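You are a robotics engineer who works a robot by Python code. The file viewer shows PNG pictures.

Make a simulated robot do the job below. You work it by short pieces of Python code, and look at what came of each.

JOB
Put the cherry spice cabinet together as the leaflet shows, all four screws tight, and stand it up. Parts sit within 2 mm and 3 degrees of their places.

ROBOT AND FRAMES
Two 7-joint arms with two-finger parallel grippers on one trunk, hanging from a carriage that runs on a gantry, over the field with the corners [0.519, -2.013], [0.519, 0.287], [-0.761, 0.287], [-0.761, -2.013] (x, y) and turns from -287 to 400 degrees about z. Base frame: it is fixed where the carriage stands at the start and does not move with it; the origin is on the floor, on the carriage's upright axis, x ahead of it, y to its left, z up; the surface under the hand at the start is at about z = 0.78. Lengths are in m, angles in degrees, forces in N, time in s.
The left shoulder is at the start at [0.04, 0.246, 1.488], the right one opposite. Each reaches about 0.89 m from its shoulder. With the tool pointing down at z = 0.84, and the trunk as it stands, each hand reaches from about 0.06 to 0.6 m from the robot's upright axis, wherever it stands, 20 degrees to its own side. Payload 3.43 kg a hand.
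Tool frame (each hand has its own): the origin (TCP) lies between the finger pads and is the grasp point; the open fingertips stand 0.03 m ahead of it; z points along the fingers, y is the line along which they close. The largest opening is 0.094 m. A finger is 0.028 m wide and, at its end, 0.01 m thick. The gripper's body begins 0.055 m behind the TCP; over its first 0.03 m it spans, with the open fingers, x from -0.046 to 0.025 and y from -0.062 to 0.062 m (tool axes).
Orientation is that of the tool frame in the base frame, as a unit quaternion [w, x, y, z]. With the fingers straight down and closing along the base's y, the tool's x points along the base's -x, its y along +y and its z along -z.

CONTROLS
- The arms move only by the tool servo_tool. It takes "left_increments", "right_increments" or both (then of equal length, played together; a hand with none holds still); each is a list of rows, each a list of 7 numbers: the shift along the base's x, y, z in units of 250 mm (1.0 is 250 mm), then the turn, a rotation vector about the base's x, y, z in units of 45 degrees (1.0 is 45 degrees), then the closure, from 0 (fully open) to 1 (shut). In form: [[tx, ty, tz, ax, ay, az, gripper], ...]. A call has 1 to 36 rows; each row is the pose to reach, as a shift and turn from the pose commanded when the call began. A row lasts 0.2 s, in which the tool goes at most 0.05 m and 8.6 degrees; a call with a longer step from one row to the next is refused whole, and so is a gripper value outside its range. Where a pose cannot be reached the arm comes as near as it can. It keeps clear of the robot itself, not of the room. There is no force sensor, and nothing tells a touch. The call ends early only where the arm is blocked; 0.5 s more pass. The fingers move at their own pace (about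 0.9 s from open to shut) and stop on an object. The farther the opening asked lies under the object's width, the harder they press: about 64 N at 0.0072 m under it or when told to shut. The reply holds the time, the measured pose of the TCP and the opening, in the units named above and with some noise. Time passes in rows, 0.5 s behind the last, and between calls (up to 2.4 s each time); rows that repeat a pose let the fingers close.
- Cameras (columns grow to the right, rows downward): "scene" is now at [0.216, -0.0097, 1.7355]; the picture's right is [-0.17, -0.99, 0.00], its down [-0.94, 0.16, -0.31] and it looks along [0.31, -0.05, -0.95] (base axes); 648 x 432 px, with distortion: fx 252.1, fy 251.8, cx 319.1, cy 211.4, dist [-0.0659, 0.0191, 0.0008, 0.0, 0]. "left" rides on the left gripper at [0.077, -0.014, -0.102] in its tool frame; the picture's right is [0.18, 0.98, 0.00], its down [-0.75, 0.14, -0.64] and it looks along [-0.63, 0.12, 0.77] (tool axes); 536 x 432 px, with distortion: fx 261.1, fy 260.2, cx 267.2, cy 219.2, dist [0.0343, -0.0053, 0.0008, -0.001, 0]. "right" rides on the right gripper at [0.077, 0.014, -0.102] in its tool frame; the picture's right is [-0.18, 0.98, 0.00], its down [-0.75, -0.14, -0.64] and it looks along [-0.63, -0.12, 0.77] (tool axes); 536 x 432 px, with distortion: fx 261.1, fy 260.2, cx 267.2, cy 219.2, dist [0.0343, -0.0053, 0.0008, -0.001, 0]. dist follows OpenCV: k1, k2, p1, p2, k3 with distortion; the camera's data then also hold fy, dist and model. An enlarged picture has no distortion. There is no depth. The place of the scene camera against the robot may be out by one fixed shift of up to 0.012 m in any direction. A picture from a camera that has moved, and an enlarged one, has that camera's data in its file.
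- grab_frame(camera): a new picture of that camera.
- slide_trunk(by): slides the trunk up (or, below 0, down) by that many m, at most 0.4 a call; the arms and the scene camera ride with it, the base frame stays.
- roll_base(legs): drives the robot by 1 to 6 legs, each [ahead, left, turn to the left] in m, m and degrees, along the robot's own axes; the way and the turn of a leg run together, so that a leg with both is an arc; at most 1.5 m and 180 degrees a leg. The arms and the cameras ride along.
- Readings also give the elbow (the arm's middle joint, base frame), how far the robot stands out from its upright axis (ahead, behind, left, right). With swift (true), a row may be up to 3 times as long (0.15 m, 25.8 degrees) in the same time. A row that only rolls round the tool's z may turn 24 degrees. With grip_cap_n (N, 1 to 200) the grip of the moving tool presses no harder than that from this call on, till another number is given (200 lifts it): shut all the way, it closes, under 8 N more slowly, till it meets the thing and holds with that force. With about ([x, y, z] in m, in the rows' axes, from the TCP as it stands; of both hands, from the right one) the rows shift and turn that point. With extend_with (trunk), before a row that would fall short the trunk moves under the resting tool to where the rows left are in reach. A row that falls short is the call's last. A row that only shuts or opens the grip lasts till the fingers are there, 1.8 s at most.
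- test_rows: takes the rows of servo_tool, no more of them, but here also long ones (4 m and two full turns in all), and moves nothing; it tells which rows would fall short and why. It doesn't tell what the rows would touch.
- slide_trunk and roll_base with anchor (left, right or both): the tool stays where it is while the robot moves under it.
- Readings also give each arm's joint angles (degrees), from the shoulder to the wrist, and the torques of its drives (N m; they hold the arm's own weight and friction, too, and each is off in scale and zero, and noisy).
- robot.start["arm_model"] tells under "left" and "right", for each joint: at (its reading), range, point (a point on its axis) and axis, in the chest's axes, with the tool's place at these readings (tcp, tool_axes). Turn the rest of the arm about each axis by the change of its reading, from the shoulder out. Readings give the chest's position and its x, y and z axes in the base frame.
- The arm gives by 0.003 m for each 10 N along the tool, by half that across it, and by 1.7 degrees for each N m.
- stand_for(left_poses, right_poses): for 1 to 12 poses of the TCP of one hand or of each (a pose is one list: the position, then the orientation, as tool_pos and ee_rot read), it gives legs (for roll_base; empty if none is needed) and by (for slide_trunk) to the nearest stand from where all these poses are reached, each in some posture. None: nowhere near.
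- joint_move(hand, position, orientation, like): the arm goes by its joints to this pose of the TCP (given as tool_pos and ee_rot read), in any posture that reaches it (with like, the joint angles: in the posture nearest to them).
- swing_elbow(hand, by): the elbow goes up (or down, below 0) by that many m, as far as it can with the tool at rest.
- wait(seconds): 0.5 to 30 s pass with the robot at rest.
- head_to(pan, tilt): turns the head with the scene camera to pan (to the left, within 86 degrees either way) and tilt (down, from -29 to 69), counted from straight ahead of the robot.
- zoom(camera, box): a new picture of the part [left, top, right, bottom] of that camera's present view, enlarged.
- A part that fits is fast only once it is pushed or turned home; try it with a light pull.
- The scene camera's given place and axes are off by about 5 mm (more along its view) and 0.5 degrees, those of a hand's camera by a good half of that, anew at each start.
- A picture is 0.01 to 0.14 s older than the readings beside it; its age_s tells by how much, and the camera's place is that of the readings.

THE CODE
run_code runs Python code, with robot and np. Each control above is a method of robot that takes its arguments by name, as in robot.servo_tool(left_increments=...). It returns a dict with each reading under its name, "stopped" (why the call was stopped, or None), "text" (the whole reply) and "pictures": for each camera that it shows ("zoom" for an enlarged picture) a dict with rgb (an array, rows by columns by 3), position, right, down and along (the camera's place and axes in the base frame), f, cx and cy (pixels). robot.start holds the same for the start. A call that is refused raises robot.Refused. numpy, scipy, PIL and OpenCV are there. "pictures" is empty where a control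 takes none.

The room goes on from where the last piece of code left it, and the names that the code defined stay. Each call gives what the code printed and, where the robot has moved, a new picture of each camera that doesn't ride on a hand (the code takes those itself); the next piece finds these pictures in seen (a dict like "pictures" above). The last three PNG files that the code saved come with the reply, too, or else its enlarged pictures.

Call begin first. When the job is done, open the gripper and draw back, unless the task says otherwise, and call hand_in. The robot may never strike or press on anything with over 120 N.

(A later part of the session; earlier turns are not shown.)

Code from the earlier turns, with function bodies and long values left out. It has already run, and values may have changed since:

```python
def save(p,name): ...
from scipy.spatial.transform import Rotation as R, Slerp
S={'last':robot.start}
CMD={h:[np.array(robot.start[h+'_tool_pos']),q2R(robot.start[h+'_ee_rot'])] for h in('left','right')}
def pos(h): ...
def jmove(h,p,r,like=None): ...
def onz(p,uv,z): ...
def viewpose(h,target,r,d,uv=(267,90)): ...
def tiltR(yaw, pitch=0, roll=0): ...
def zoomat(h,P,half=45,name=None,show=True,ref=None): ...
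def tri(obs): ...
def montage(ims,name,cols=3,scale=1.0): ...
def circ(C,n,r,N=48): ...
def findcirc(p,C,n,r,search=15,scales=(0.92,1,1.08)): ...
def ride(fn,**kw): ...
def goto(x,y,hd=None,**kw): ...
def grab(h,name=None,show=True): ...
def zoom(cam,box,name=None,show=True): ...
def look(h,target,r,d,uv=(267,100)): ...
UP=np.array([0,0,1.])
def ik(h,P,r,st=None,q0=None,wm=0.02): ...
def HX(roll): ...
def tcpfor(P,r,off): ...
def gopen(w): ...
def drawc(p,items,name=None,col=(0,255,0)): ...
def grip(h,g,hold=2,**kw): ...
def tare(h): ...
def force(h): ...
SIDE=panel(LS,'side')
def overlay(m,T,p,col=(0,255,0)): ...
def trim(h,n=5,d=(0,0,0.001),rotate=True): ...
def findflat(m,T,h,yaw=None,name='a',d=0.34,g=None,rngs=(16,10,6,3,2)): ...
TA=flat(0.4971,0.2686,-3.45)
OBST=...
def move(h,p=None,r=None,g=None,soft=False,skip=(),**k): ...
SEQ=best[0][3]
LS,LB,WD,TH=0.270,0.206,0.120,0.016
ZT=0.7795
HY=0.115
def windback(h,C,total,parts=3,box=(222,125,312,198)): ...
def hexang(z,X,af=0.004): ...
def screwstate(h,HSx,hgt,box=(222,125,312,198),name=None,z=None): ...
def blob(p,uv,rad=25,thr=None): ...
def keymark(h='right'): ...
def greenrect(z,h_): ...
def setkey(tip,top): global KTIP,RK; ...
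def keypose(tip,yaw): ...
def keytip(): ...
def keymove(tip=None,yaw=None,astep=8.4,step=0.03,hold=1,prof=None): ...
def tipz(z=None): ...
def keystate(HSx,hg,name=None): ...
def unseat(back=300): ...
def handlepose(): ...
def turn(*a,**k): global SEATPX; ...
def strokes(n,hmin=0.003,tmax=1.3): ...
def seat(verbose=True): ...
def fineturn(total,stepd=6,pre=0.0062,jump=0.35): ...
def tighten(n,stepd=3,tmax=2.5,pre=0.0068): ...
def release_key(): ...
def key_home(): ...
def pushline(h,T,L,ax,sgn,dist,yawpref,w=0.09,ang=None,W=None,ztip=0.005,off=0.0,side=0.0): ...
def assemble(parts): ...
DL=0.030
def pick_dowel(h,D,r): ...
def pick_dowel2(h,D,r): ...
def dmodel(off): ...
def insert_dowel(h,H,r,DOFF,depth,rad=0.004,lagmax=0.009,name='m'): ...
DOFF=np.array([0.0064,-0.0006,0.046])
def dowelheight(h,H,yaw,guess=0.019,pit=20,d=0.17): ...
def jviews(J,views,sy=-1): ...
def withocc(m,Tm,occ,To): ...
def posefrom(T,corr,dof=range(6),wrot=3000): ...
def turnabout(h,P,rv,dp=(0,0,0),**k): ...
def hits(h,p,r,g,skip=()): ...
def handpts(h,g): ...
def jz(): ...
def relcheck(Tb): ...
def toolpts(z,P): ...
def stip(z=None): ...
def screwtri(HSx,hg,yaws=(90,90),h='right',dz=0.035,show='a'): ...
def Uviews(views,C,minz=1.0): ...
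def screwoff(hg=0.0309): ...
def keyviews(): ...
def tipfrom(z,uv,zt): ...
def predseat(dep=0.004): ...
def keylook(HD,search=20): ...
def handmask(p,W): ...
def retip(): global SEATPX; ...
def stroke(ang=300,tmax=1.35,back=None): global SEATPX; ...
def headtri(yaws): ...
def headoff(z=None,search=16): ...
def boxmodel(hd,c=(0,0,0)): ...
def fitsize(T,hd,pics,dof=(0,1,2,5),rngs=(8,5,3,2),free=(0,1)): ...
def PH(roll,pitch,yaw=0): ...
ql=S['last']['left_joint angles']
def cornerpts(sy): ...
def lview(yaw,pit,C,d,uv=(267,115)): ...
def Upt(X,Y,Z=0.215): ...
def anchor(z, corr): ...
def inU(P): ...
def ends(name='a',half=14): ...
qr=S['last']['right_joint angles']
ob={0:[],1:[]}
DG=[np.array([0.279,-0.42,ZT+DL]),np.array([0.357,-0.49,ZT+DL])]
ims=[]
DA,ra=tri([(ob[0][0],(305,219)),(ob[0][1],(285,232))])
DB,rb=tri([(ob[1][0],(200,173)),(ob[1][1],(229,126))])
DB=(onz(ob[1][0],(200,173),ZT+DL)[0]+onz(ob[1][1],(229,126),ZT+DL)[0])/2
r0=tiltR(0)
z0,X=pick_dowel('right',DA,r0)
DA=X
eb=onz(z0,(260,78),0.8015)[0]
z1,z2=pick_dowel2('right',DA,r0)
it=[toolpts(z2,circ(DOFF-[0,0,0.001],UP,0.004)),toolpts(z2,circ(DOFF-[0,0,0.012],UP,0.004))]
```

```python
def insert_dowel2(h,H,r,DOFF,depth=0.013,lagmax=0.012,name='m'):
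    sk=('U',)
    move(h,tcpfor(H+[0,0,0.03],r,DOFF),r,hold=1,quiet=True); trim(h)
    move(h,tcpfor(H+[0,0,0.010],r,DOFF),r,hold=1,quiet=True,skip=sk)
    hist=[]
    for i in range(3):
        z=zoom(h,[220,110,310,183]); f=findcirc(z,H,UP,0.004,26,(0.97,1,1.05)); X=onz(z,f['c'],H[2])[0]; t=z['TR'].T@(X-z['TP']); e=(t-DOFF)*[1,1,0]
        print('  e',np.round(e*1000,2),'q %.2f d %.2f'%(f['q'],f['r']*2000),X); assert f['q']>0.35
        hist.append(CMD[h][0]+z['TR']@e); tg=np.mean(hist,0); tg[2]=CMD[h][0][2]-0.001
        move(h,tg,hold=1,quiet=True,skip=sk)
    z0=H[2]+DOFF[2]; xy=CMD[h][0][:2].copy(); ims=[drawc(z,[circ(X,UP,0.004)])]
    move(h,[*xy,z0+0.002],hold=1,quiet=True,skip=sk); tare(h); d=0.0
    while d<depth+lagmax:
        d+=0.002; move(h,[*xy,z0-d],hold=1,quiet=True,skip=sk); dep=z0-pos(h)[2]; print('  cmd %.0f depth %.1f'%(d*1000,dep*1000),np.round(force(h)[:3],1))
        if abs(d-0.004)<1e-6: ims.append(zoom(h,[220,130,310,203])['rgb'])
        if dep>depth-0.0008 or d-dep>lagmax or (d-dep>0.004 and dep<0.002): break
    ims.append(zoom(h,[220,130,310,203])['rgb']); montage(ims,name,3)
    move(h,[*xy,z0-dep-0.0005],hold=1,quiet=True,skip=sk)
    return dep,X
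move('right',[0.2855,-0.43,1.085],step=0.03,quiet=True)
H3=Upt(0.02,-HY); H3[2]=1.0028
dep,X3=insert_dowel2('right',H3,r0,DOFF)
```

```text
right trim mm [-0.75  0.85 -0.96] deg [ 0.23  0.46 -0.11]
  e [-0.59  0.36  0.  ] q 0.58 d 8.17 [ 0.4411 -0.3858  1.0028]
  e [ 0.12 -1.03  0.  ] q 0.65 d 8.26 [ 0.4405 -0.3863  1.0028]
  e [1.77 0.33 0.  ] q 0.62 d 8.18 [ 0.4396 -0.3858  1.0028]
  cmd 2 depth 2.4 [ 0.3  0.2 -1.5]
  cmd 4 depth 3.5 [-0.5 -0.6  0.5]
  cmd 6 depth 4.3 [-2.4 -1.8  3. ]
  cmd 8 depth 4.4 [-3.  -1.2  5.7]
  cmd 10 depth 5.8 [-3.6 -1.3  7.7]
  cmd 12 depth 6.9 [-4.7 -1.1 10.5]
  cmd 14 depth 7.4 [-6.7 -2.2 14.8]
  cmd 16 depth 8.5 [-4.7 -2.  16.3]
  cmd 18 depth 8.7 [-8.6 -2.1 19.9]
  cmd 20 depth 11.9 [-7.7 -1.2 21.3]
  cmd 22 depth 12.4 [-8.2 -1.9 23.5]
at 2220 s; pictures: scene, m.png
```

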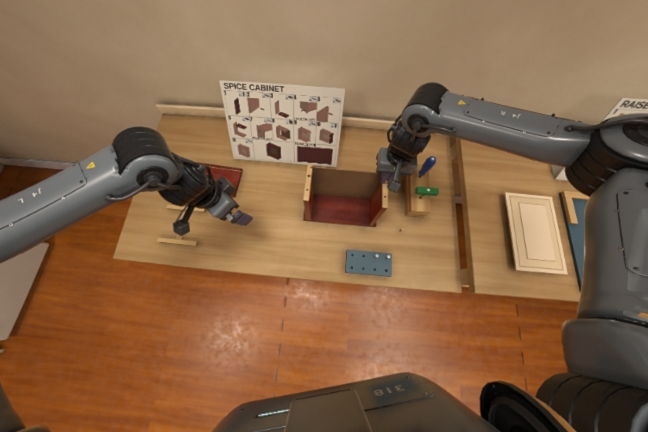

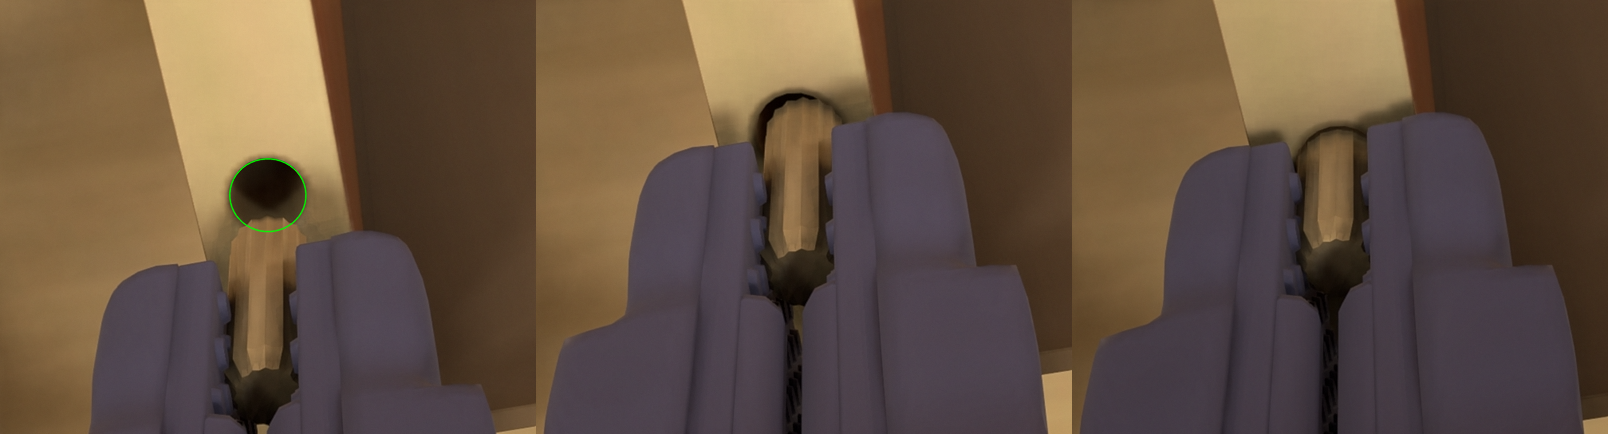

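```python
def pressdowel(h,H,xy,r,h0=0.018,fmax=46):
    sk=('U',)
    grip(h,gopen(0.02),hold=3); move(h,CMD[h][0]+[0,0,0.028],step=0.01,quiet=True,skip=sk)
    z1=zoom(h,[220,110,310,183])
    grip(h,1,hold=3)
    move(h,[*xy,H[2]+h0+0.006+0.03],r,hold=1,quiet=True,skip=sk); move(h,[*xy,H[2]+h0+0.003+0.03],r,hold=1,quiet=True,skip=sk); tare(h)
    for i in range(18):
        move(h,CMD[h][0]-[0,0,0.002],hold=1,quiet=True,skip=sk); f=force(h); hh=pos(h)[2]-0.03-H[2]
        print('  cmd %.1f top %.1f'%((CMD[h][0][2]-0.03-H[2])*1000,hh*1000),np.round(f[:3],1))
        if f[2]>fmax or hh<0.0085: break
    move(h,[*xy,H[2]+0.016+0.03],step=0.008,quiet=True,skip=sk); move(h,[*xy,H[2]+0.04+0.03],g=gopen(0.05),quiet=True,skip=sk)
    return z1
xy3=(CMD['right'][0]+r0.apply(DOFF))[:2]
z1=pressdowel('right',H3,xy3,r0)
z,X,im=dowelheight('right',H3,20,guess=0.011,pit=25,d=0.18)
montage([z1['rgb'],im],'a',2,1.5)
```

```text
right opening 0.0199 None
right opening 0.0001 None
  cmd 19.0 top 19.4 [-0.5 -0.1  1. ]
  cmd 17.0 top 19.3 [-1.1  1.8  4.2]
  cmd 15.0 top 19.2 [-1.5 -0.2  8.9]
  cmd 13.0 top 19.7 [-3.9 -0.4 15.3]
  cmd 11.0 top 19.7 [-4.6 -0.2 16.9]
  cmd 9.0 top 19.6 [-6.  -0.2 21.3]
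  cmd 7.0 top 17.6 [-6.4 -0.4 24.3]
  cmd 5.0 top 16.5 [-6.2  0.1 27.2]
  cmd 3.0 top 16.4 [-8.3 -0.8 30.6]
  cmd 1.0 top 15.3 [-8.7 -0.8 32.9]
  cmd -1.0 top 12.8 [-9.2 -1.  35.1]
  cmd -3.0 top 12.5 [-7.9 -0.1 35.9]
  cmd -5.0 top 12.7 [-9.2 -1.2 38.2]
  cmd -7.0 top 11.3 [-9.2 -0.8 38.9]
  cmd -9.0 top 9.4 [-11.1  -2.   43.3]
  cmd -11.0 top 10.3 [-11.8  -1.3  46.2]
at 2237 s; pictures: scene, a.png
```

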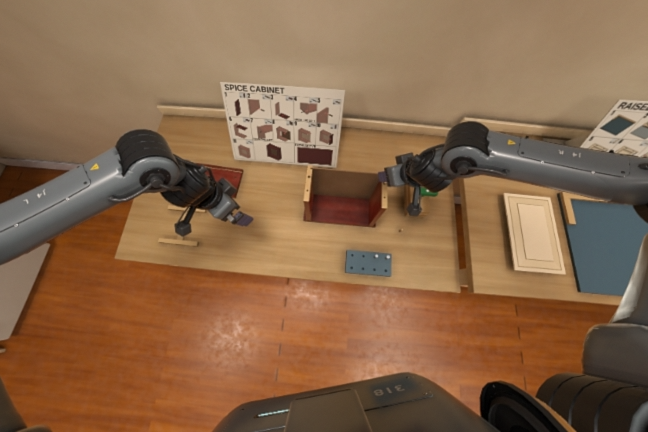

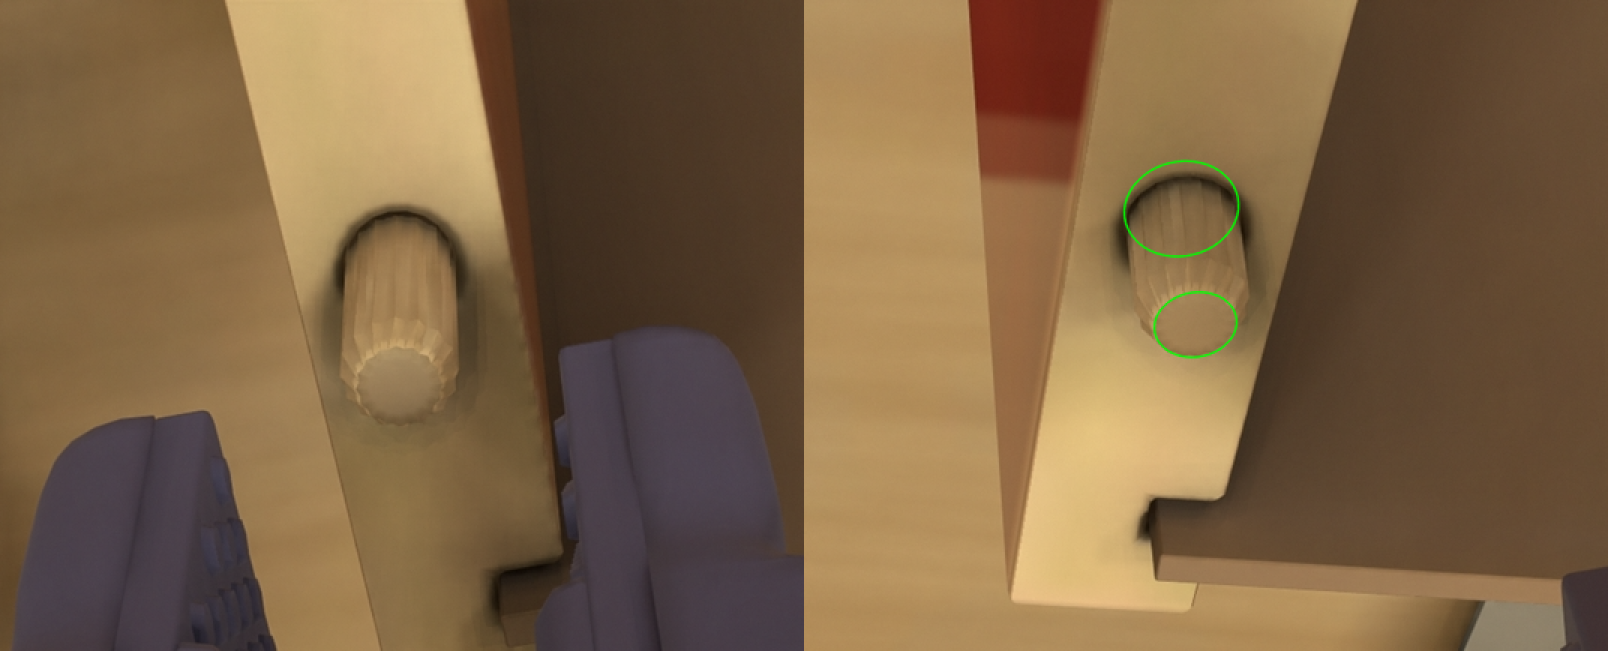

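```python
def protrusion(h,H,views,guess=0.010):
    out=[]
    for yaw,pit in views:
        look(h,H+[0,0,0.005],tiltR(yaw,pit),0.19,(267,110)); z=zoomat(h,H+[0,0,0.005],20); out.append(z)
    return out
zs=protrusion('right',H3,[(90,45),(40,45)])
ims=[]
for z in zs:
    f=findcirc(z,H3+[0,0,0.0095],UP,0.0028,30,(0.95,1,1.05)); X=onz(z,f['c'],H3[2]+0.0095)[0]; print(X,f['q'])
    ims.append(drawc(z,[circ(X,UP,0.0028),circ(X-[0,0,0.0095],UP,0.004)]))
montage(ims,'a',2,1.5)
```

```text
[ 0.441  -0.385   1.0123] 0.3958333333333333
[ 0.4407 -0.3859  1.0123] 0.3541666666666667
at 2241 s; pictures: scene, a.png
```

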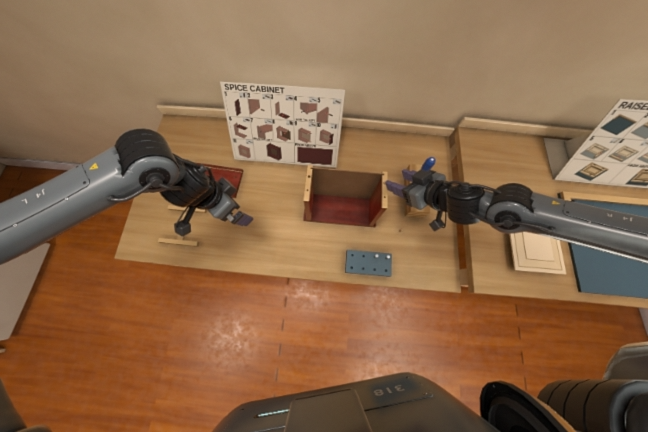

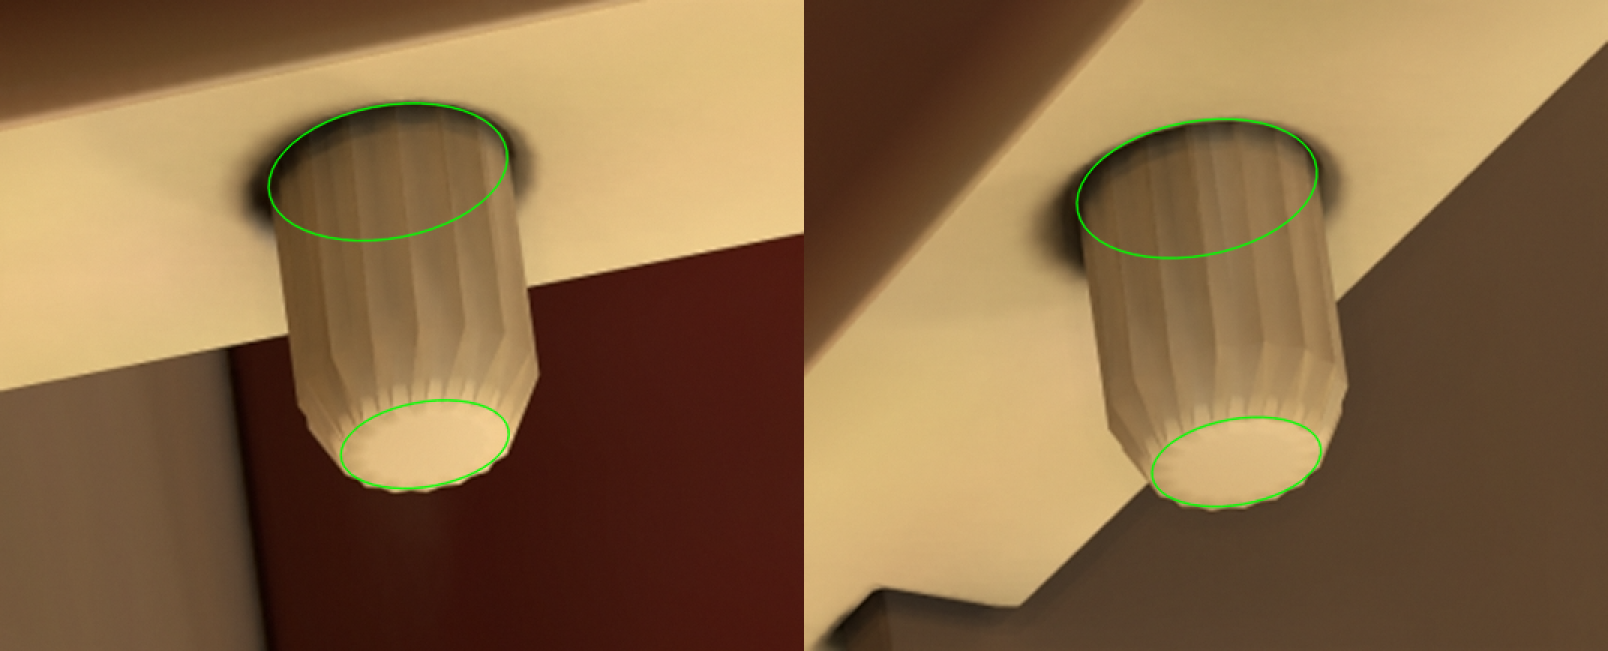

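```python
move('right',[0.36,-0.50,1.10],tiltR(10,10),quiet=True); move('right',[0.355,-0.505,0.98],r0,quiet=True)
z0,X=pick_dowel('right',DB,r0); DB=X
z1,z2=pick_dowel2('right',DB,r0)
it=[toolpts(z2,circ(DOFF-[0,0,0.001],UP,0.004)),toolpts(z2,circ(DOFF-[0,0,0.012],UP,0.004))]
montage([drawc(z0,[circ(X,UP,0.0028)]),z1['rgb'],drawc(z2,it)],'a',3)
```

```text
right trim mm [-0.41  0.54  0.8 ] deg [-0.29 -0.29  0.11]
  circ [ 0.3566 -0.499   0.8095] d 5.52 q 0.67
  shift [-0.0001 -0.      0.    ]
right cmd [ 0.3636 -0.499   0.8255] read-cmd [-1.3 -1.7  0.6] rot [ 0.34 -0.11 -0.23] tq [13.73  6.34  6.82  2.01  0.03  0.14  0.04] open 0.0198
right opening 0.0097 None
right opening 0.0058 None
at 2253 s; pictures: scene, a.png
```

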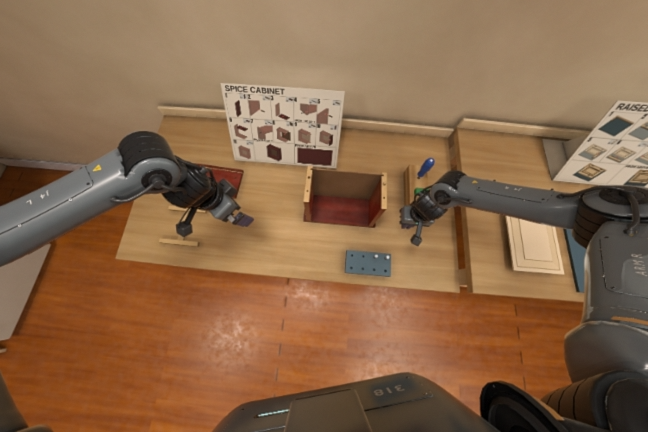

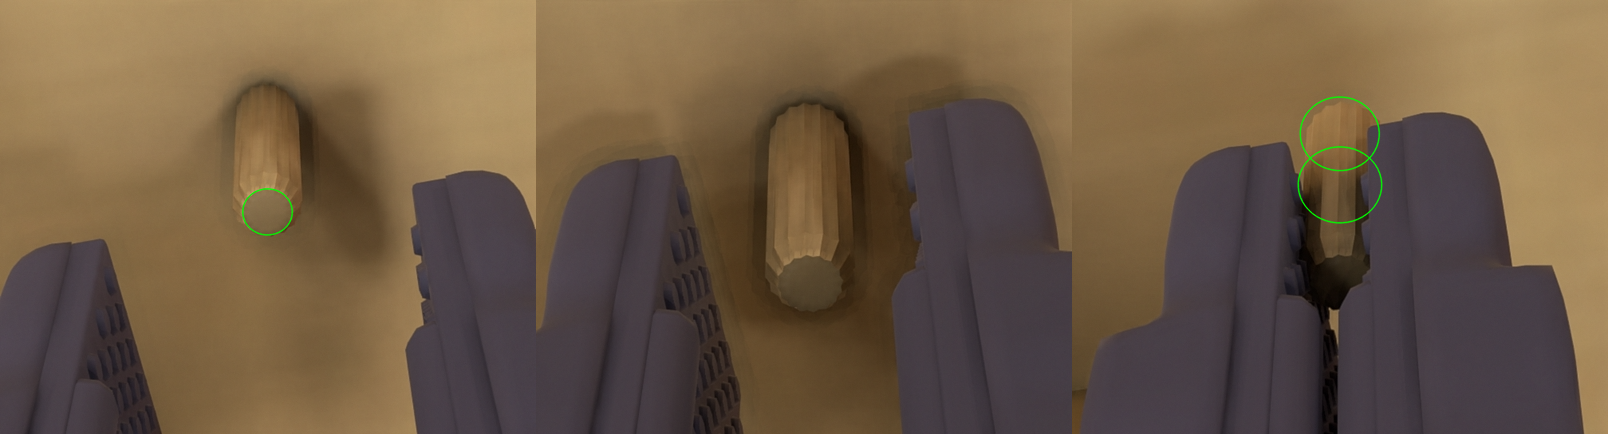

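```python
move('left',[0.22,0.14,1.08],tiltR(-40,10),quiet=True)
move('right',[0.35,-0.50,1.10],r0,step=0.03,quiet=True)
r9=tiltR(80); DOFF4=np.array([0.006,-0.0005,0.0455])
H4=Upt(0.02,HY); H4[2]=1.0028
move('right',[0.43,-0.2,1.10],r9,quiet=True)
dep,X4=insert_dowel2('right',H4,r9,DOFF4)
```

```text
right trim mm [ 0.9  -1.57  0.02] deg [-0.07  0.09 -0.39]
  e [-0.01 -1.25  0.  ] q 0.48 d 7.76 [ 0.4413 -0.1557  1.0028]
  e [ 0.54 -0.02  0.  ] q 0.56 d 7.98 [ 0.4409 -0.155   1.0028]
  e [ 0.7 -0.3  0. ] q 0.52 d 7.94 [ 0.4409 -0.1551  1.0028]
  cmd 2 depth 1.9 [-0.4 -0.4  3.8]
  cmd 4 depth 2.1 [-1.1 -1.   4.3]
  cmd 6 depth 5.5 [-0.2  2.1  2.6]
  cmd 8 depth 5.8 [-0.4  1.8  4.9]
  cmd 10 depth 7.6 [-0.9  0.7  9.3]
  cmd 12 depth 8.5 [-1.4  0.3 10.8]
  cmd 14 depth 8.5 [-2.1  0.2 12.8]
  cmd 16 depth 8.4 [-5.   0.1 15.8]
  cmd 18 depth 10.6 [-5.2 -0.  17.8]
  cmd 20 depth 11.7 [-5.6 -0.7 19.9]
  cmd 22 depth 14.4 [-3.1  1.1 15.6]
at 2272 s; pictures: scene, m.png
```

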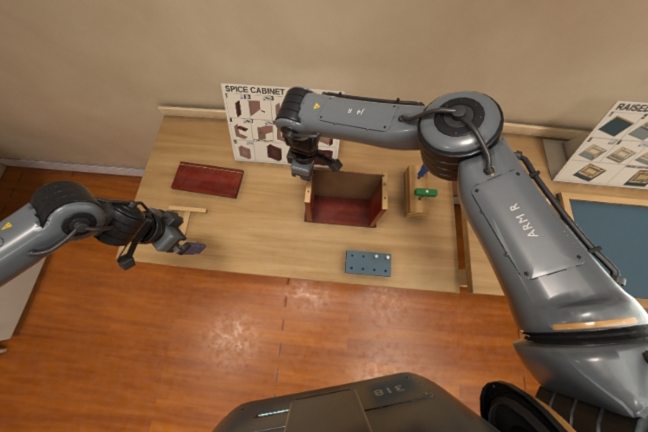

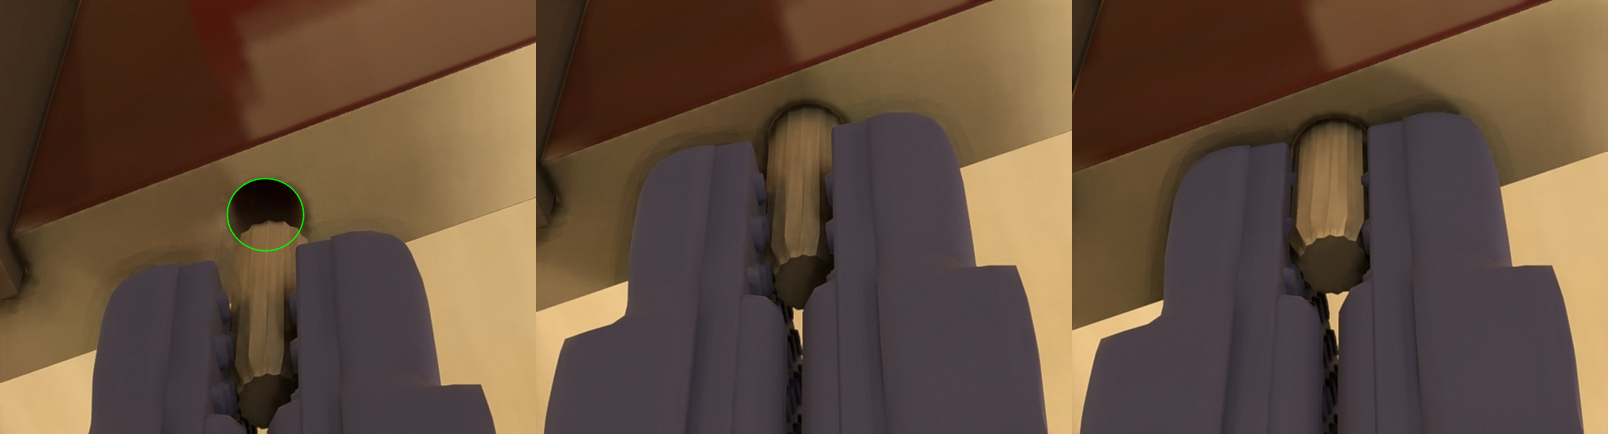

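```python
xy4=X4[:2].copy()
z1=pressdowel('right',H4,xy4,r9,h0=0.02,fmax=44)
zs=protrusion('right',H4,[(110,40)])
ims=[z1['rgb']]
for z in zs:
    f=findcirc(z,H4+[0,0,0.0095],UP,0.0028,40,(0.95,1,1.05)); X=onz(z,f['c'],H4[2]+0.0095)[0]; print(X,f['q'])
    ims.append(drawc(z,[circ(X,UP,0.0028),circ(X-[0,0,0.0095],UP,0.004)]))
montage(ims,'a',2,1.5)
```

```text
right opening 0.0201 None
right opening 0.0 None
  cmd 21.0 top 22.0 [0.6 0.4 0. ]
  cmd 19.0 top 20.0 [0.1 0.1 0.1]
  cmd 17.0 top 18.5 [ 2.1  0.7 -0.1]
  cmd 15.0 top 18.4 [-2.6 -0.6  7.1]
  cmd 13.0 top 17.8 [-0.2  0.1 11.1]
  cmd 11.0 top 18.5 [-4.4  0.9 18.4]
  cmd 9.0 top 18.1 [-1.3  1.4 20.7]
  cmd 7.0 top 17.8 [-3.4  0.2 23.3]
  cmd 5.0 top 16.2 [-7.5 -1.  27.5]
  cmd 3.0 top 16.1 [-4.5 -1.4 29.1]
  cmd 1.0 top 14.3 [-2.5 -0.2 28.8]
  cmd -1.0 top 13.1 [-4.5 -1.8 33.9]
  cmd -3.0 top 12.9 [-5.6 -2.4 36.8]
  cmd -5.0 top 11.8 [-6.3 -2.6 38.5]
  cmd -7.0 top 10.5 [-4.6 -2.1 39.9]
  cmd -9.0 top 9.6 [-6.  -3.3 41.8]
  cmd -11.0 top 9.3 [-7.2 -3.4 44.6]
[ 0.4407 -0.1589  1.0123] 0.375
at 2291 s; pictures: scene, a.png
```

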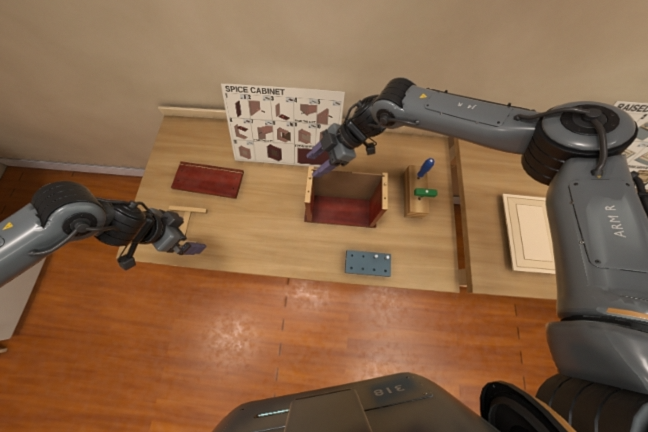

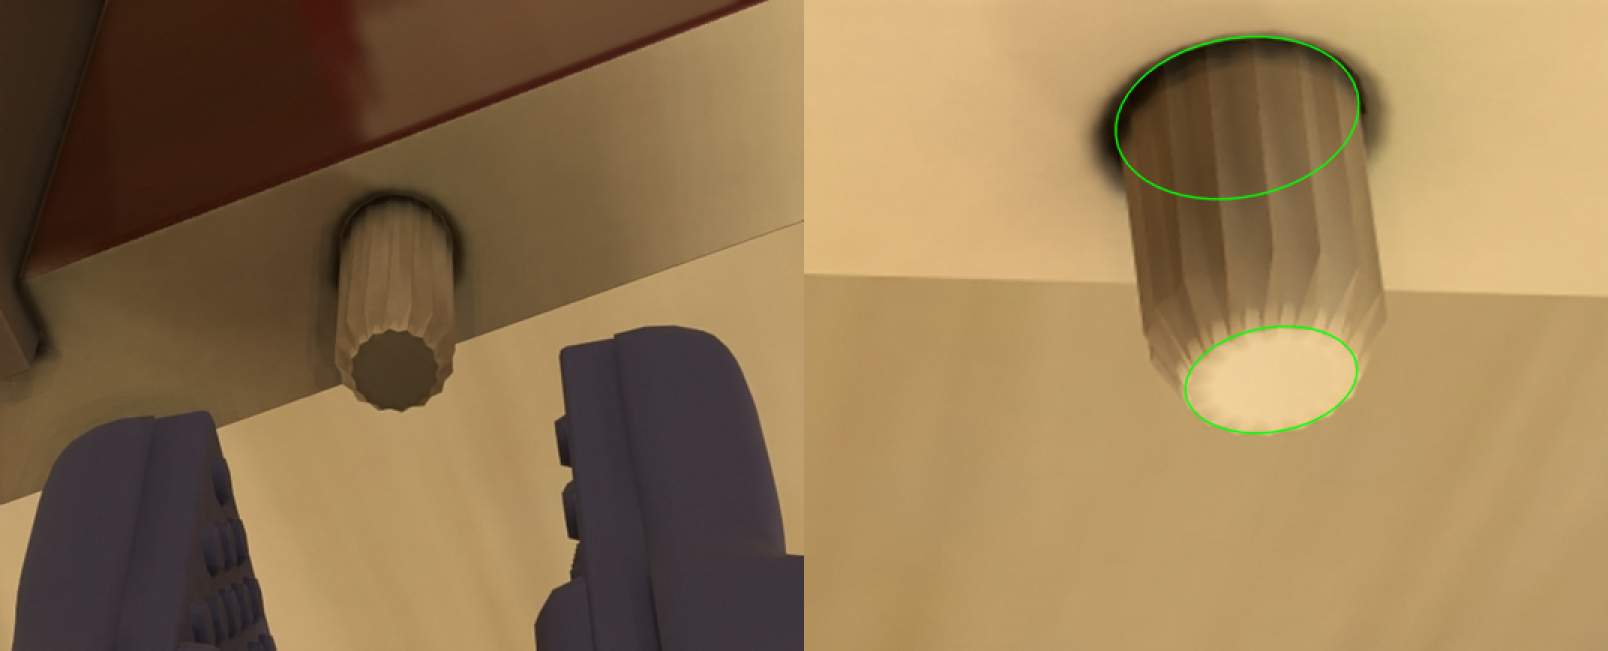

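```python
move('right',[0.33,-0.30,1.14],tiltR(90),g=0,quiet=True)
print(SEQ, TA)
```

```text
[(1, -28.916190554529788), (-1, -39.96220527304045), (1, -35.70484090617643), (-1, -38.56834931644762), (1, -20.194684953397537), (-1, -20.35372899640814)] (array([0.4971, 0.2686, 0.7885]), array([[ 0.9982,  0.0602,  0.    ],
       [-0.0602,  0.9982, -0.    ],
       [-0.    ,  0.    ,  1.    ]]))
at 2293 s; pictures: scene
```

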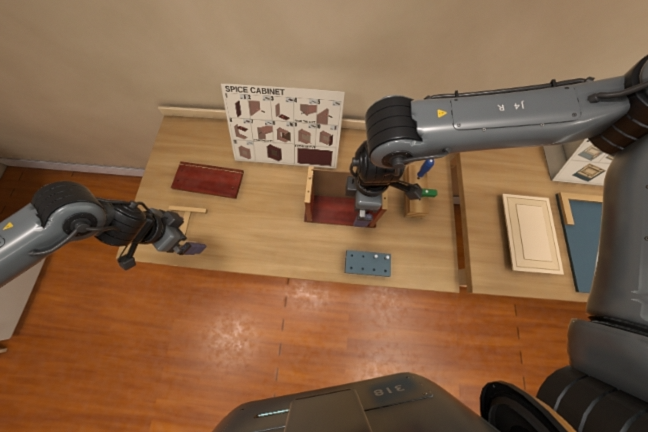

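```python
move('right',[0.22,-0.45,1.14],tiltR(60),quiet=True)
goto(-0.08,0.05,5)
ride(robot.slide_trunk,by=-0.06)
ql=S['last']['left_joint angles']; qr=S['last']['right_joint angles']; print(ql,qr)
for h,P,yw,q0 in [('left',[0.497,0.43,0.8145],-90,ql),('left',[0.48,0.2,0.8145],-90,ql),('left',[0.57,0.05,0.8145],0,ql),('left',[0.245,0.05,0.8145],0,ql),('right',[0.57,0.05,0.8145],0,qr),('right',[0.245,0.05,0.8145],0,qr)]:
    q,e,mg=ik(h,np.array(P),tiltR(yw),q0=q0); print(h,P,yw,np.round(q),round(e,3),round(mg))
OBST['rest']=((0.235,0.235,0.78),(0.375,0.40,0.798))
move('left',[0.36,0.36,1.02],tiltR(-80),g=0,quiet=True); trim('left')
TA=findflat(SIDE,(np.array([0.497,0.2686,0.7875]),TA[1]),'left',yaw=-90,name='a',d=0.34,rngs=(8,5,3,2))
```

```text
!!! STOPPED None ['right hand out of reach, approached as far as the arm can: row 5 (row 5: joint 4, 5 at its end (1 is at the shoulder); short by 0.024 m and 4.0 degrees)']
right at [ 0.2319 -0.4286  1.1374] err mm [11.9 21.4 -2.6] ang 4.0 open 0.0938
Traceback (most recent call last):
  File "code245", line 1, in <module>
    move('right',[0.22,-0.45,1.14],tiltR(60),quiet=True)
    ~~~~^^^^^^^^^^^^^^^^^^^^^^^^^^^^^^^^^^^^^^^^^^^^^^^^
  File "code56", line 24, in move
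    if not res['ok'] and not soft: raise Short(h)
                                   ^^^^^^^^^^^^^^
Short: right
at 2295 s; pictures: scene
```

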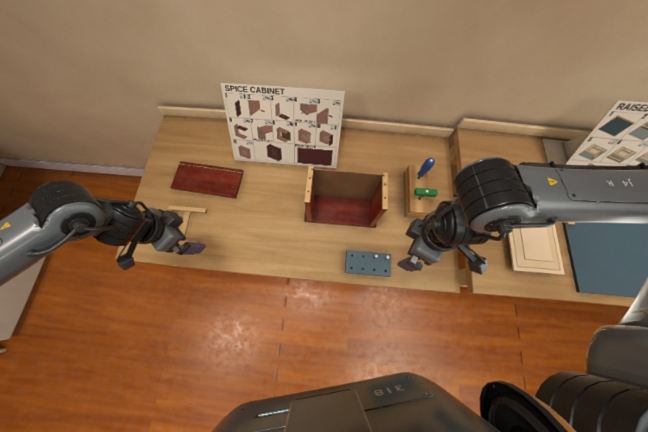

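```python
move('right',[0.31,-0.42,1.17],tiltR(60),quiet=True)
goto(-0.08,0.05,5)
ride(robot.slide_trunk,by=-0.05)
ql=S['last']['left_joint angles']; qr=S['last']['right_joint angles']; print(ql,qr)
for h,P,yw,q0 in [('left',[0.497,0.43,0.8145],-90,ql),('left',[0.48,0.2,0.8145],-90,ql),('left',[0.57,0.05,0.8145],0,ql),('left',[0.245,0.05,0.8145],0,ql),('right',[0.57,0.05,0.8145],0,qr),('right',[0.245,0.05,0.8145],0,qr)]:
    q,e,mg=ik(h,np.array(P),tiltR(yw),q0=q0); print(h,P,yw,np.round(q),round(e,3),round(mg))
OBST['rest']=((0.235,0.235,0.78),(0.375,0.40,0.798))
move('left',[0.38,0.36,1.02],tiltR(-80),g=0,quiet=True); trim('left')
TA=findflat(SIDE,(np.array([0.497,0.2686,0.7875]),TA[1]),'left',yaw=-90,name='a',d=0.34,rngs=(8,5,3,2))
```

```text
base [-0.0805  0.0596  4.8   ] chest z 1.4551 L [0.2994 0.3987 1.0795] R [ 0.2932 -0.173   1.1695]
base [-0.0804  0.0595  4.8   ] chest z 1.4052 L [0.2993 0.3974 1.0315] R [ 0.2938 -0.1729  1.1209]
[78.2, 67.0, -97.2, 116.0, -65.6, -10.4, 80.9] [106.6, 57.6, -113.7, 131.9, -76.9, 0.5, 117.2]
left [0.497, 0.43, 0.8145] -90 [  62.    7. -147.   13.  -34.   40.   39.] 0.545 0
left [0.48, 0.2, 0.8145] -90 [ 45.  -3. -32.  23. -41. -58. -33.] 0.003 20
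left [0.57, 0.05, 0.8145] 0 [ 49. -21. -17.  10.  -0. -51.  22.] 7.031 2
left [0.245, 0.05, 0.8145] 0 [ 43.   4. -88.  72. -69. -44. 144.] 0.002 15
right [0.57, 0.05, 0.8145] 0 [  63.  -13. -147.   14.  -34.   30.  155.] 4.838 0
right [0.245, 0.05, 0.8145] 0 [ 43.  16. -89.  83. -68. -42. 152.] 0.003 16
left trim mm [ 0.58  0.72 -1.52] deg [ 0.17 -0.12  0.01]
  fit pos [0.4978 0.2695 0.7875] eul [ 0.    0.   -3.68] n 349 inl 0.85
at 2306 s; pictures: scene, a.png
```

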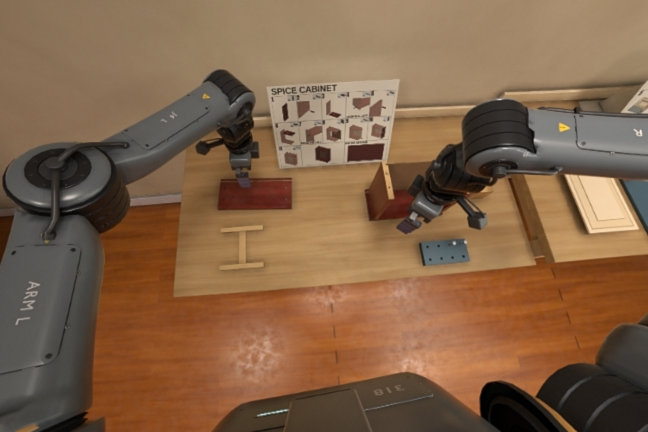

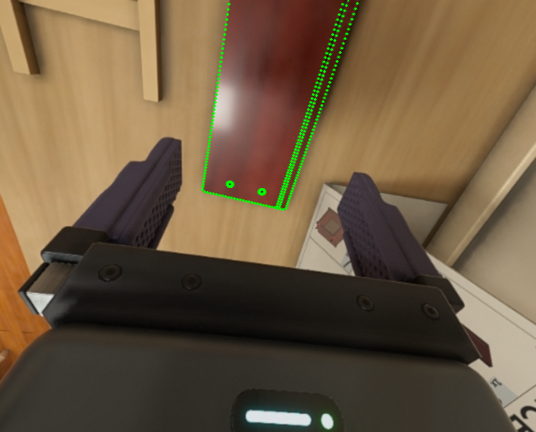

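```python
ql=S['last']['left_joint angles']; qr=S['last']['right_joint angles']
for st in ([-0.03,0.05,5,1.33],[0.0,0.05,5,1.33],[-0.05,0.10,0,1.30],[-0.05,0.0,-10,1.32],[-0.05,0.15,15,1.32]):
    print(st)
    for h,P,yw,q0 in [('left',[0.497,0.43,0.8145],-90,ql),('left',[0.48,0.2,0.8145],-90,ql),('left',[0.56,0.05,0.8145],0,ql),('left',[0.245,0.05,0.8145],0,ql),('right',[0.56,0.05,0.8145],0,qr),('right',[0.245,0.05,0.8145],0,qr)]:
        q,e,mg=ik(h,np.array(P),tiltR(yw),st=np.array(st),q0=q0); print('  ',h,P,yw,np.round(q),round(e,3),round(mg))
```

```text
[-0.03, 0.05, 5, 1.33]
   left [0.497, 0.43, 0.8145] -90 [  69.   33. -101.   55.  -62.   -2.   18.] 0.0 22
   left [0.48, 0.2, 0.8145] -90 [  71.   13. -106.   63.  -63.   -7.   45.] 0.0 21
   left [0.56, 0.05, 0.8145] 0 [ 53. -23. -18.  12.  -3. -68.  26.] 0.046 0
   left [0.245, 0.05, 0.8145] 0 [ 53.   7. -98.  95. -80. -37. 172.] 0.001 4
   right [0.56, 0.05, 0.8145] 0 [ 56.  -6. -42.  20. -59. -54.  89.] 0.004 17
   right [0.245, 0.05, 0.8145] 0 [ 43.  18. -86. 100. -84. -45. 172.] 0.804 0
[0.0, 0.05, 5, 1.33]
   left [0.497, 0.43, 0.8145] -90 [  69.   39. -101.   65.  -61.   -5.   21.] 0.0 23
   left [0.48, 0.2, 0.8145] -90 [  71.   17. -107.   72.  -63.  -10.   50.] 0.0 21
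   left [0.56, 0.05, 0.8145] 0 [ 46. -15. -29.  28. -39. -72.  63.] 0.001 8
   left [0.245, 0.05, 0.8145] 0 [ 47.   9. -94.  98. -84. -43. 172.] 0.529 0
   right [0.56, 0.05, 0.8145] 0 [ 61.  -1. -78.  33. -71. -25. 122.] 0.001 13
   right [0.245, 0.05, 0.8145] 0 [ 39.  19. -85. 104. -84. -49. 172.] 1.475 0
[-0.05, 0.1, 0, 1.3]
   left [0.497, 0.43, 0.8145] -90 [  74.   37. -105.   65.  -63.   -1.   29.] 0.0 21
   left [0.48, 0.2, 0.8145] -90 [  76.   13. -110.   65.  -64.   -3.   54.] 0.0 20
   left [0.56, 0.05, 0.8145] 0 [ 56. -23. -16.  11.  -3. -70.  30.] 0.332 0
   left [0.245, 0.05, 0.8145] 0 [ 53.   5. -90.  91. -84. -36. 172.] 1.204 0
   right [0.56, 0.05, 0.8145] 0 [  75.  -14. -141.   23.  -52.   34.  146.] 0.002 6
   right [0.245, 0.05, 0.8145] 0 [ 53.  21. -91. 106. -84. -37. 172.] 0.495 0
[-0.05, 0.0, -10, 1.32]
   left [0.497, 0.43, 0.8145] -90 [ 63.  59. -94.  65. -60.  -1.  16.] 0.0 24
   left [0.48, 0.2, 0.8145] -90 [  70.   41. -103.   80.  -62.  -10.   48.] 0.0 22
   left [0.56, 0.05, 0.8145] 0 [ 66.   9. -86.  35. -70. -13. 123.] 0.0 14
   left [0.245, 0.05, 0.8145] 0 [ 42.  31. -82. 109. -84. -44. 172.] 0.609 0
   right [0.56, 0.05, 0.8145] 0 [ 48. -23. -32.  24. -24. -64.  51.] 4.678 0
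   right [0.245, 0.05, 0.8145] 0 [  61.   -7. -105.   83.  -76.  -28.  171.] 0.001 8
[-0.05, 0.15, 15, 1.32]
   left [0.497, 0.43, 0.8145] -90 [  72.    1. -111.   31.  -63.    8.   20.] 0.0 21
   left [0.48, 0.2, 0.8145] -90 [  74.  -23. -132.   32.  -55.   20.   52.] 0.598 0
   left [0.56, 0.05, 0.8145] 0 [ 45. -23. -48.  32. -32. -56.  67.] 8.878 0
   left [0.245, 0.05, 0.8145] 0 [ 54. -19. -99.  68. -79. -33. 162.] 0.001 4
   right [0.56, 0.05, 0.8145] 0 [ 68.  27. -96.  56. -66.  -7. 133.] 0.001 18
   right [0.245, 0.05, 0.8145] 0 [ 36.  43. -78. 118. -83. -45. 172.] 0.003 1
at 2306 s; pictures: none, as the robot has not moved
```

```python
move('right',[0.30,-0.17,1.17],tiltR(60),quiet=True)
move('left',[0.42,0.42,1.05],tiltR(-90),quiet=True)
goto(-0.02,0.07,2)
ride(robot.slide_trunk,by=-0.07)
move('left',[0.497,0.43,0.93],tiltR(-90),quiet=True); trim('left')
TA2=pushline('left',TA,LS,1,-1,0.215,-90,ang=0,side=-0.02)
print(TA2[0])
move('left',CMD['left'][0]+[0,0,0.08],quiet=True)
TA=findflat(SIDE,TA2,'left',yaw=-90,name='a',d=0.34,rngs=(14,8,5,3,2),g=0)
```

```text
base [-0.0197  0.0684  2.5   ] chest z 1.4099 L [0.496  0.4054 1.0495] R [ 0.3512 -0.1776  1.1681]
base [-0.0194  0.0684  2.5   ] chest z 1.3412 L [0.4972 0.4072 0.9803] R [ 0.3523 -0.1779  1.1001]
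left trim mm [-0.88 -0.8  -0.52] deg [-0.24 -0.08 -0.16]
Traceback (most recent call last):
  File "code248", line 6, in <module>
    TA2=pushline('left',TA,LS,1,-1,0.215,-90,ang=0,side=-0.02)
  File "code124", line 4, in pushline
    P,M=T; a=yawof(T) if ang is None else ang; M2=Rz(a); d=M2[:,ax]*sgn; half=(W if ax==0 else L)/2; sv=M2[:,1-ax]*side
                                                  ~~^^^
TypeError: 'scipy.spatial.transform._rotation.Rotation' object is not callable
at 2314 s; pictures: scene
```

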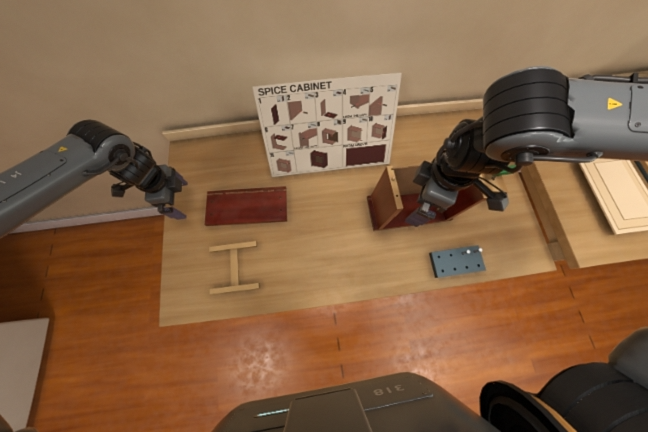

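```python
def Rz(a): return R.from_euler('z',a,degrees=True).as_matrix()
TA2=pushline('left',TA,LS,1,-1,0.215,-90,w=0.08,ang=0,off=0.007,side=-0.025)
print(TA2[0])
move('left',CMD['left'][0]+[0,0,0.08],quiet=True)
TA=findflat(SIDE,(TA2[0]+[0.005,0,0],TA2[1]),'left',yaw=-90,name='a',d=0.34,rngs=(14,8,5,3,2),g=0)
```

```text
[0.4728 0.0545 0.7875]
  fit pos [0.483  0.0555 0.7875] eul [0.   0.   0.08] n 292 inl 0.75
at 2327 s; pictures: scene, a.png
```

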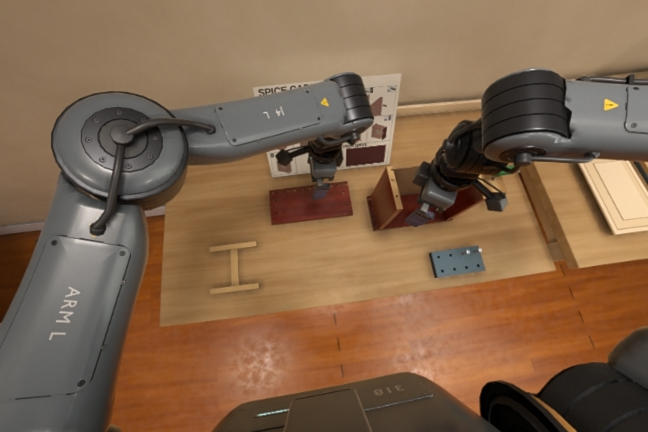

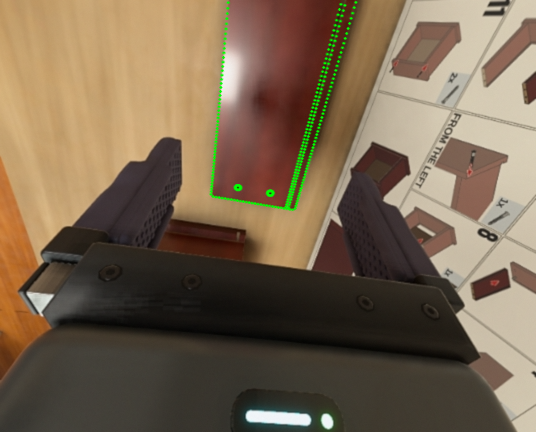

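```python
move('left',[0.33,0.40,1.02],tiltR(-90),quiet=True)
goto(-0.05,0.16,15)
move('right',[0.45,0.055,1.05],tiltR(20),quiet=True); move('right',[0.53,0.055,0.95],tiltR(0),quiet=True); trim('right')
print(S['last']['right_joint angles'])
TA2=pushline('right',TA,LS,0,-1,0.14,0,w=0.09,ang=0)
move('right',CMD['right'][0]+[0,0,0.06],quiet=True)
print(S['last']['right_joint angles'])
TA=findflat(SIDE,TA2,'right',yaw=10,name='a',d=0.36,rngs=(12,8,5,3,2),g=0)
```

```text
base [-0.0514  0.1617 14.6   ] chest z 1.341 L [0.2201 0.5618 1.0189] R [0.3649 0.0008 1.0992]
right trim mm [0.64 0.72 1.24] deg [-0.   -0.11  0.25]
[94.6, 33.9, -120.6, 85.0, -62.3, 6.0, 156.1]
[84.8, 42.7, -109.8, 105.6, -68.4, -9.9, 166.7]
  fit pos [0.3421 0.055  0.7875] eul [ 0.    0.   -0.34] n 422 inl 0.95
at 2349 s; pictures: scene, a.png
```

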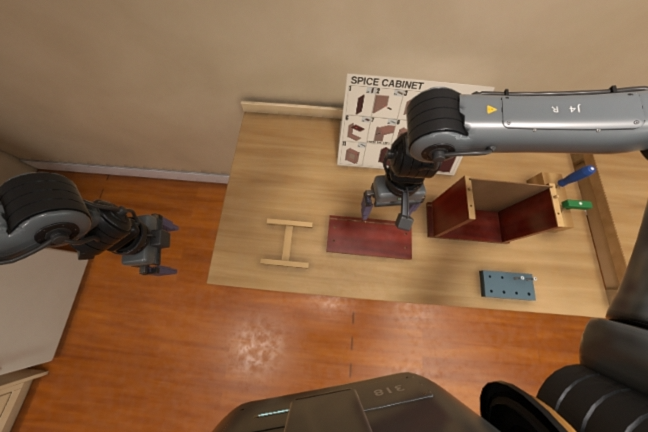

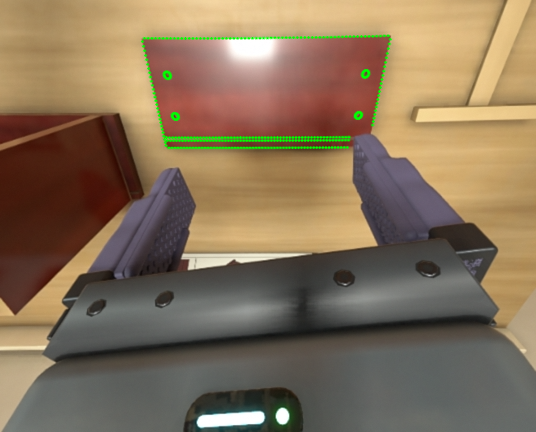

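```python
move('right',[0.42,0.055,1.05],tiltR(90),quiet=True); move('right',[0.42,0.055,1.05],tiltR(180),quiet=True)
goto(-0.16,0.12,15)
qr=S['last']['right_joint angles']
for P in ([0.428,0.055,0.8145],[0.24,0.055,0.8145]): print(ik('right',np.array(P),tiltR(180),q0=qr))
move('right',[0.42,0.055,0.95],tiltR(180),quiet=True); trim('right')
TA=findflat(SIDE,TA,'right',yaw=180,name=None,d=0.36,rngs=(8,5,3,2),g=0)
TA2=pushline('right',TA,LS,0,-1,TA[0][0]-0.172,180,w=0.09,ang=0)
move('right',CMD['right'][0]+[0,0,0.06],quiet=True)
TA=findflat(SIDE,TA2,'right',yaw=180,name='a',d=0.36,rngs=(8,5,3,2),g=0)
```

```text
base [-0.159   0.1215 14.6   ] chest z 1.3416 L [0.1167 0.5201 1.019 ] R [0.3141 0.013  1.048 ]
(array([  70.498 ,   21.9827, -106.7191,   57.394 ,  -60.2245,   -2.8772,  -38.0451]), np.float64(0.0008695142269173254), np.float64(23.775539583877986))
(array([  69.9994,   32.9411, -113.7569,  100.169 ,  -58.0671,  -22.2985,  -10.9876]), np.float64(0.0015038183681918057), np.float64(25.932908623808395))
right trim mm [-0.12 -1.46  0.88] deg [-0.11 -0.18  0.  ]
  fit pos [0.343  0.0543 0.7875] eul [ 0.    0.   -0.17] n 444 inl 0.95
  fit pos [0.1705 0.0561 0.7875] eul [0.   0.   0.22] n 464 inl 0.94
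at 2374 s; pictures: scene, a.png
```

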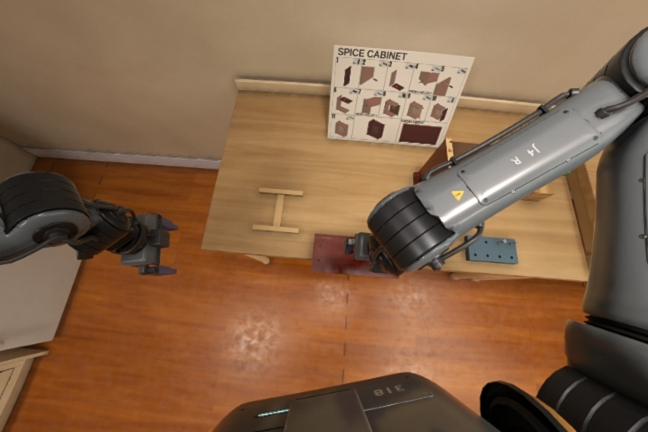

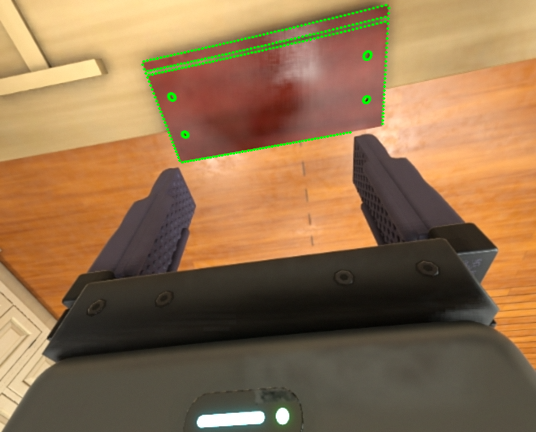

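```python
move('right',[0.32,-0.05,1.12],tiltR(120),quiet=True)
ride(robot.slide_trunk,by=0.05)
goto(-0.16,-0.10,15)
print(S['last']['left_joint angles'])
q,e,mg=ik('left',np.array([0.06,0.16,0.98]),HX(90),q0=[-30,25,-40,95,30,30,100]); print(np.round(q),e,mg)
jmove('left',np.array([0.06,0.16,0.98]),HX(90),like=[float(x) for x in q])
move('left',[0.04,0.07,0.86],HX(90),g=gopen(0.05),quiet=True)
move('left',[0.06,0.056,0.788],HX(90),hold=1,quiet=True); trim('left')
move('left',[0.07,0.056,0.788],HX(90),hold=1,quiet=True); print(S['last']['left_joint angles'])
pl=grab('left'); TA=findflat(SIDE,TA,'right',yaw=150,name=None,d=0.36,rngs=(8,5,3,2),g=0)
montage([overlay(SIDE,TA,pl),overlay(SIDE,TA,grab('right'))],'a',2)
```

```text
base [-0.1594  0.1213 14.6   ] chest z 1.3909 L [0.1155 0.52   1.0691] R [ 0.3204 -0.0492  1.1695]
base [-0.1542 -0.0986 14.8   ] chest z 1.3899 L [0.1157 0.2976 1.0696] R [ 0.3184 -0.2742  1.1691]
[112.0, 62.8, -128.1, 126.5, -69.6, -2.6, 57.9]
[-33.  45. -50. 116.  52.  20. 110.] 0.0003960158030256331 28.043090111522787
left jmove err [ 0.1 -0.8  0.1] None [-34.1, 44.8, -48.5, 116.2, 51.4, 19.5, 109.9]
left trim mm [-0.6  -0.1  -0.44] deg [-0.18 -0.05 -0.05]
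[-22.0, 9.4, -46.3, 62.8, 46.8, 44.5, 115.1]
  fit pos [0.1715 0.0552 0.7875] eul [0.   0.   0.13] n 372 inl 0.94
at 2393 s; pictures: scene, a.png
```

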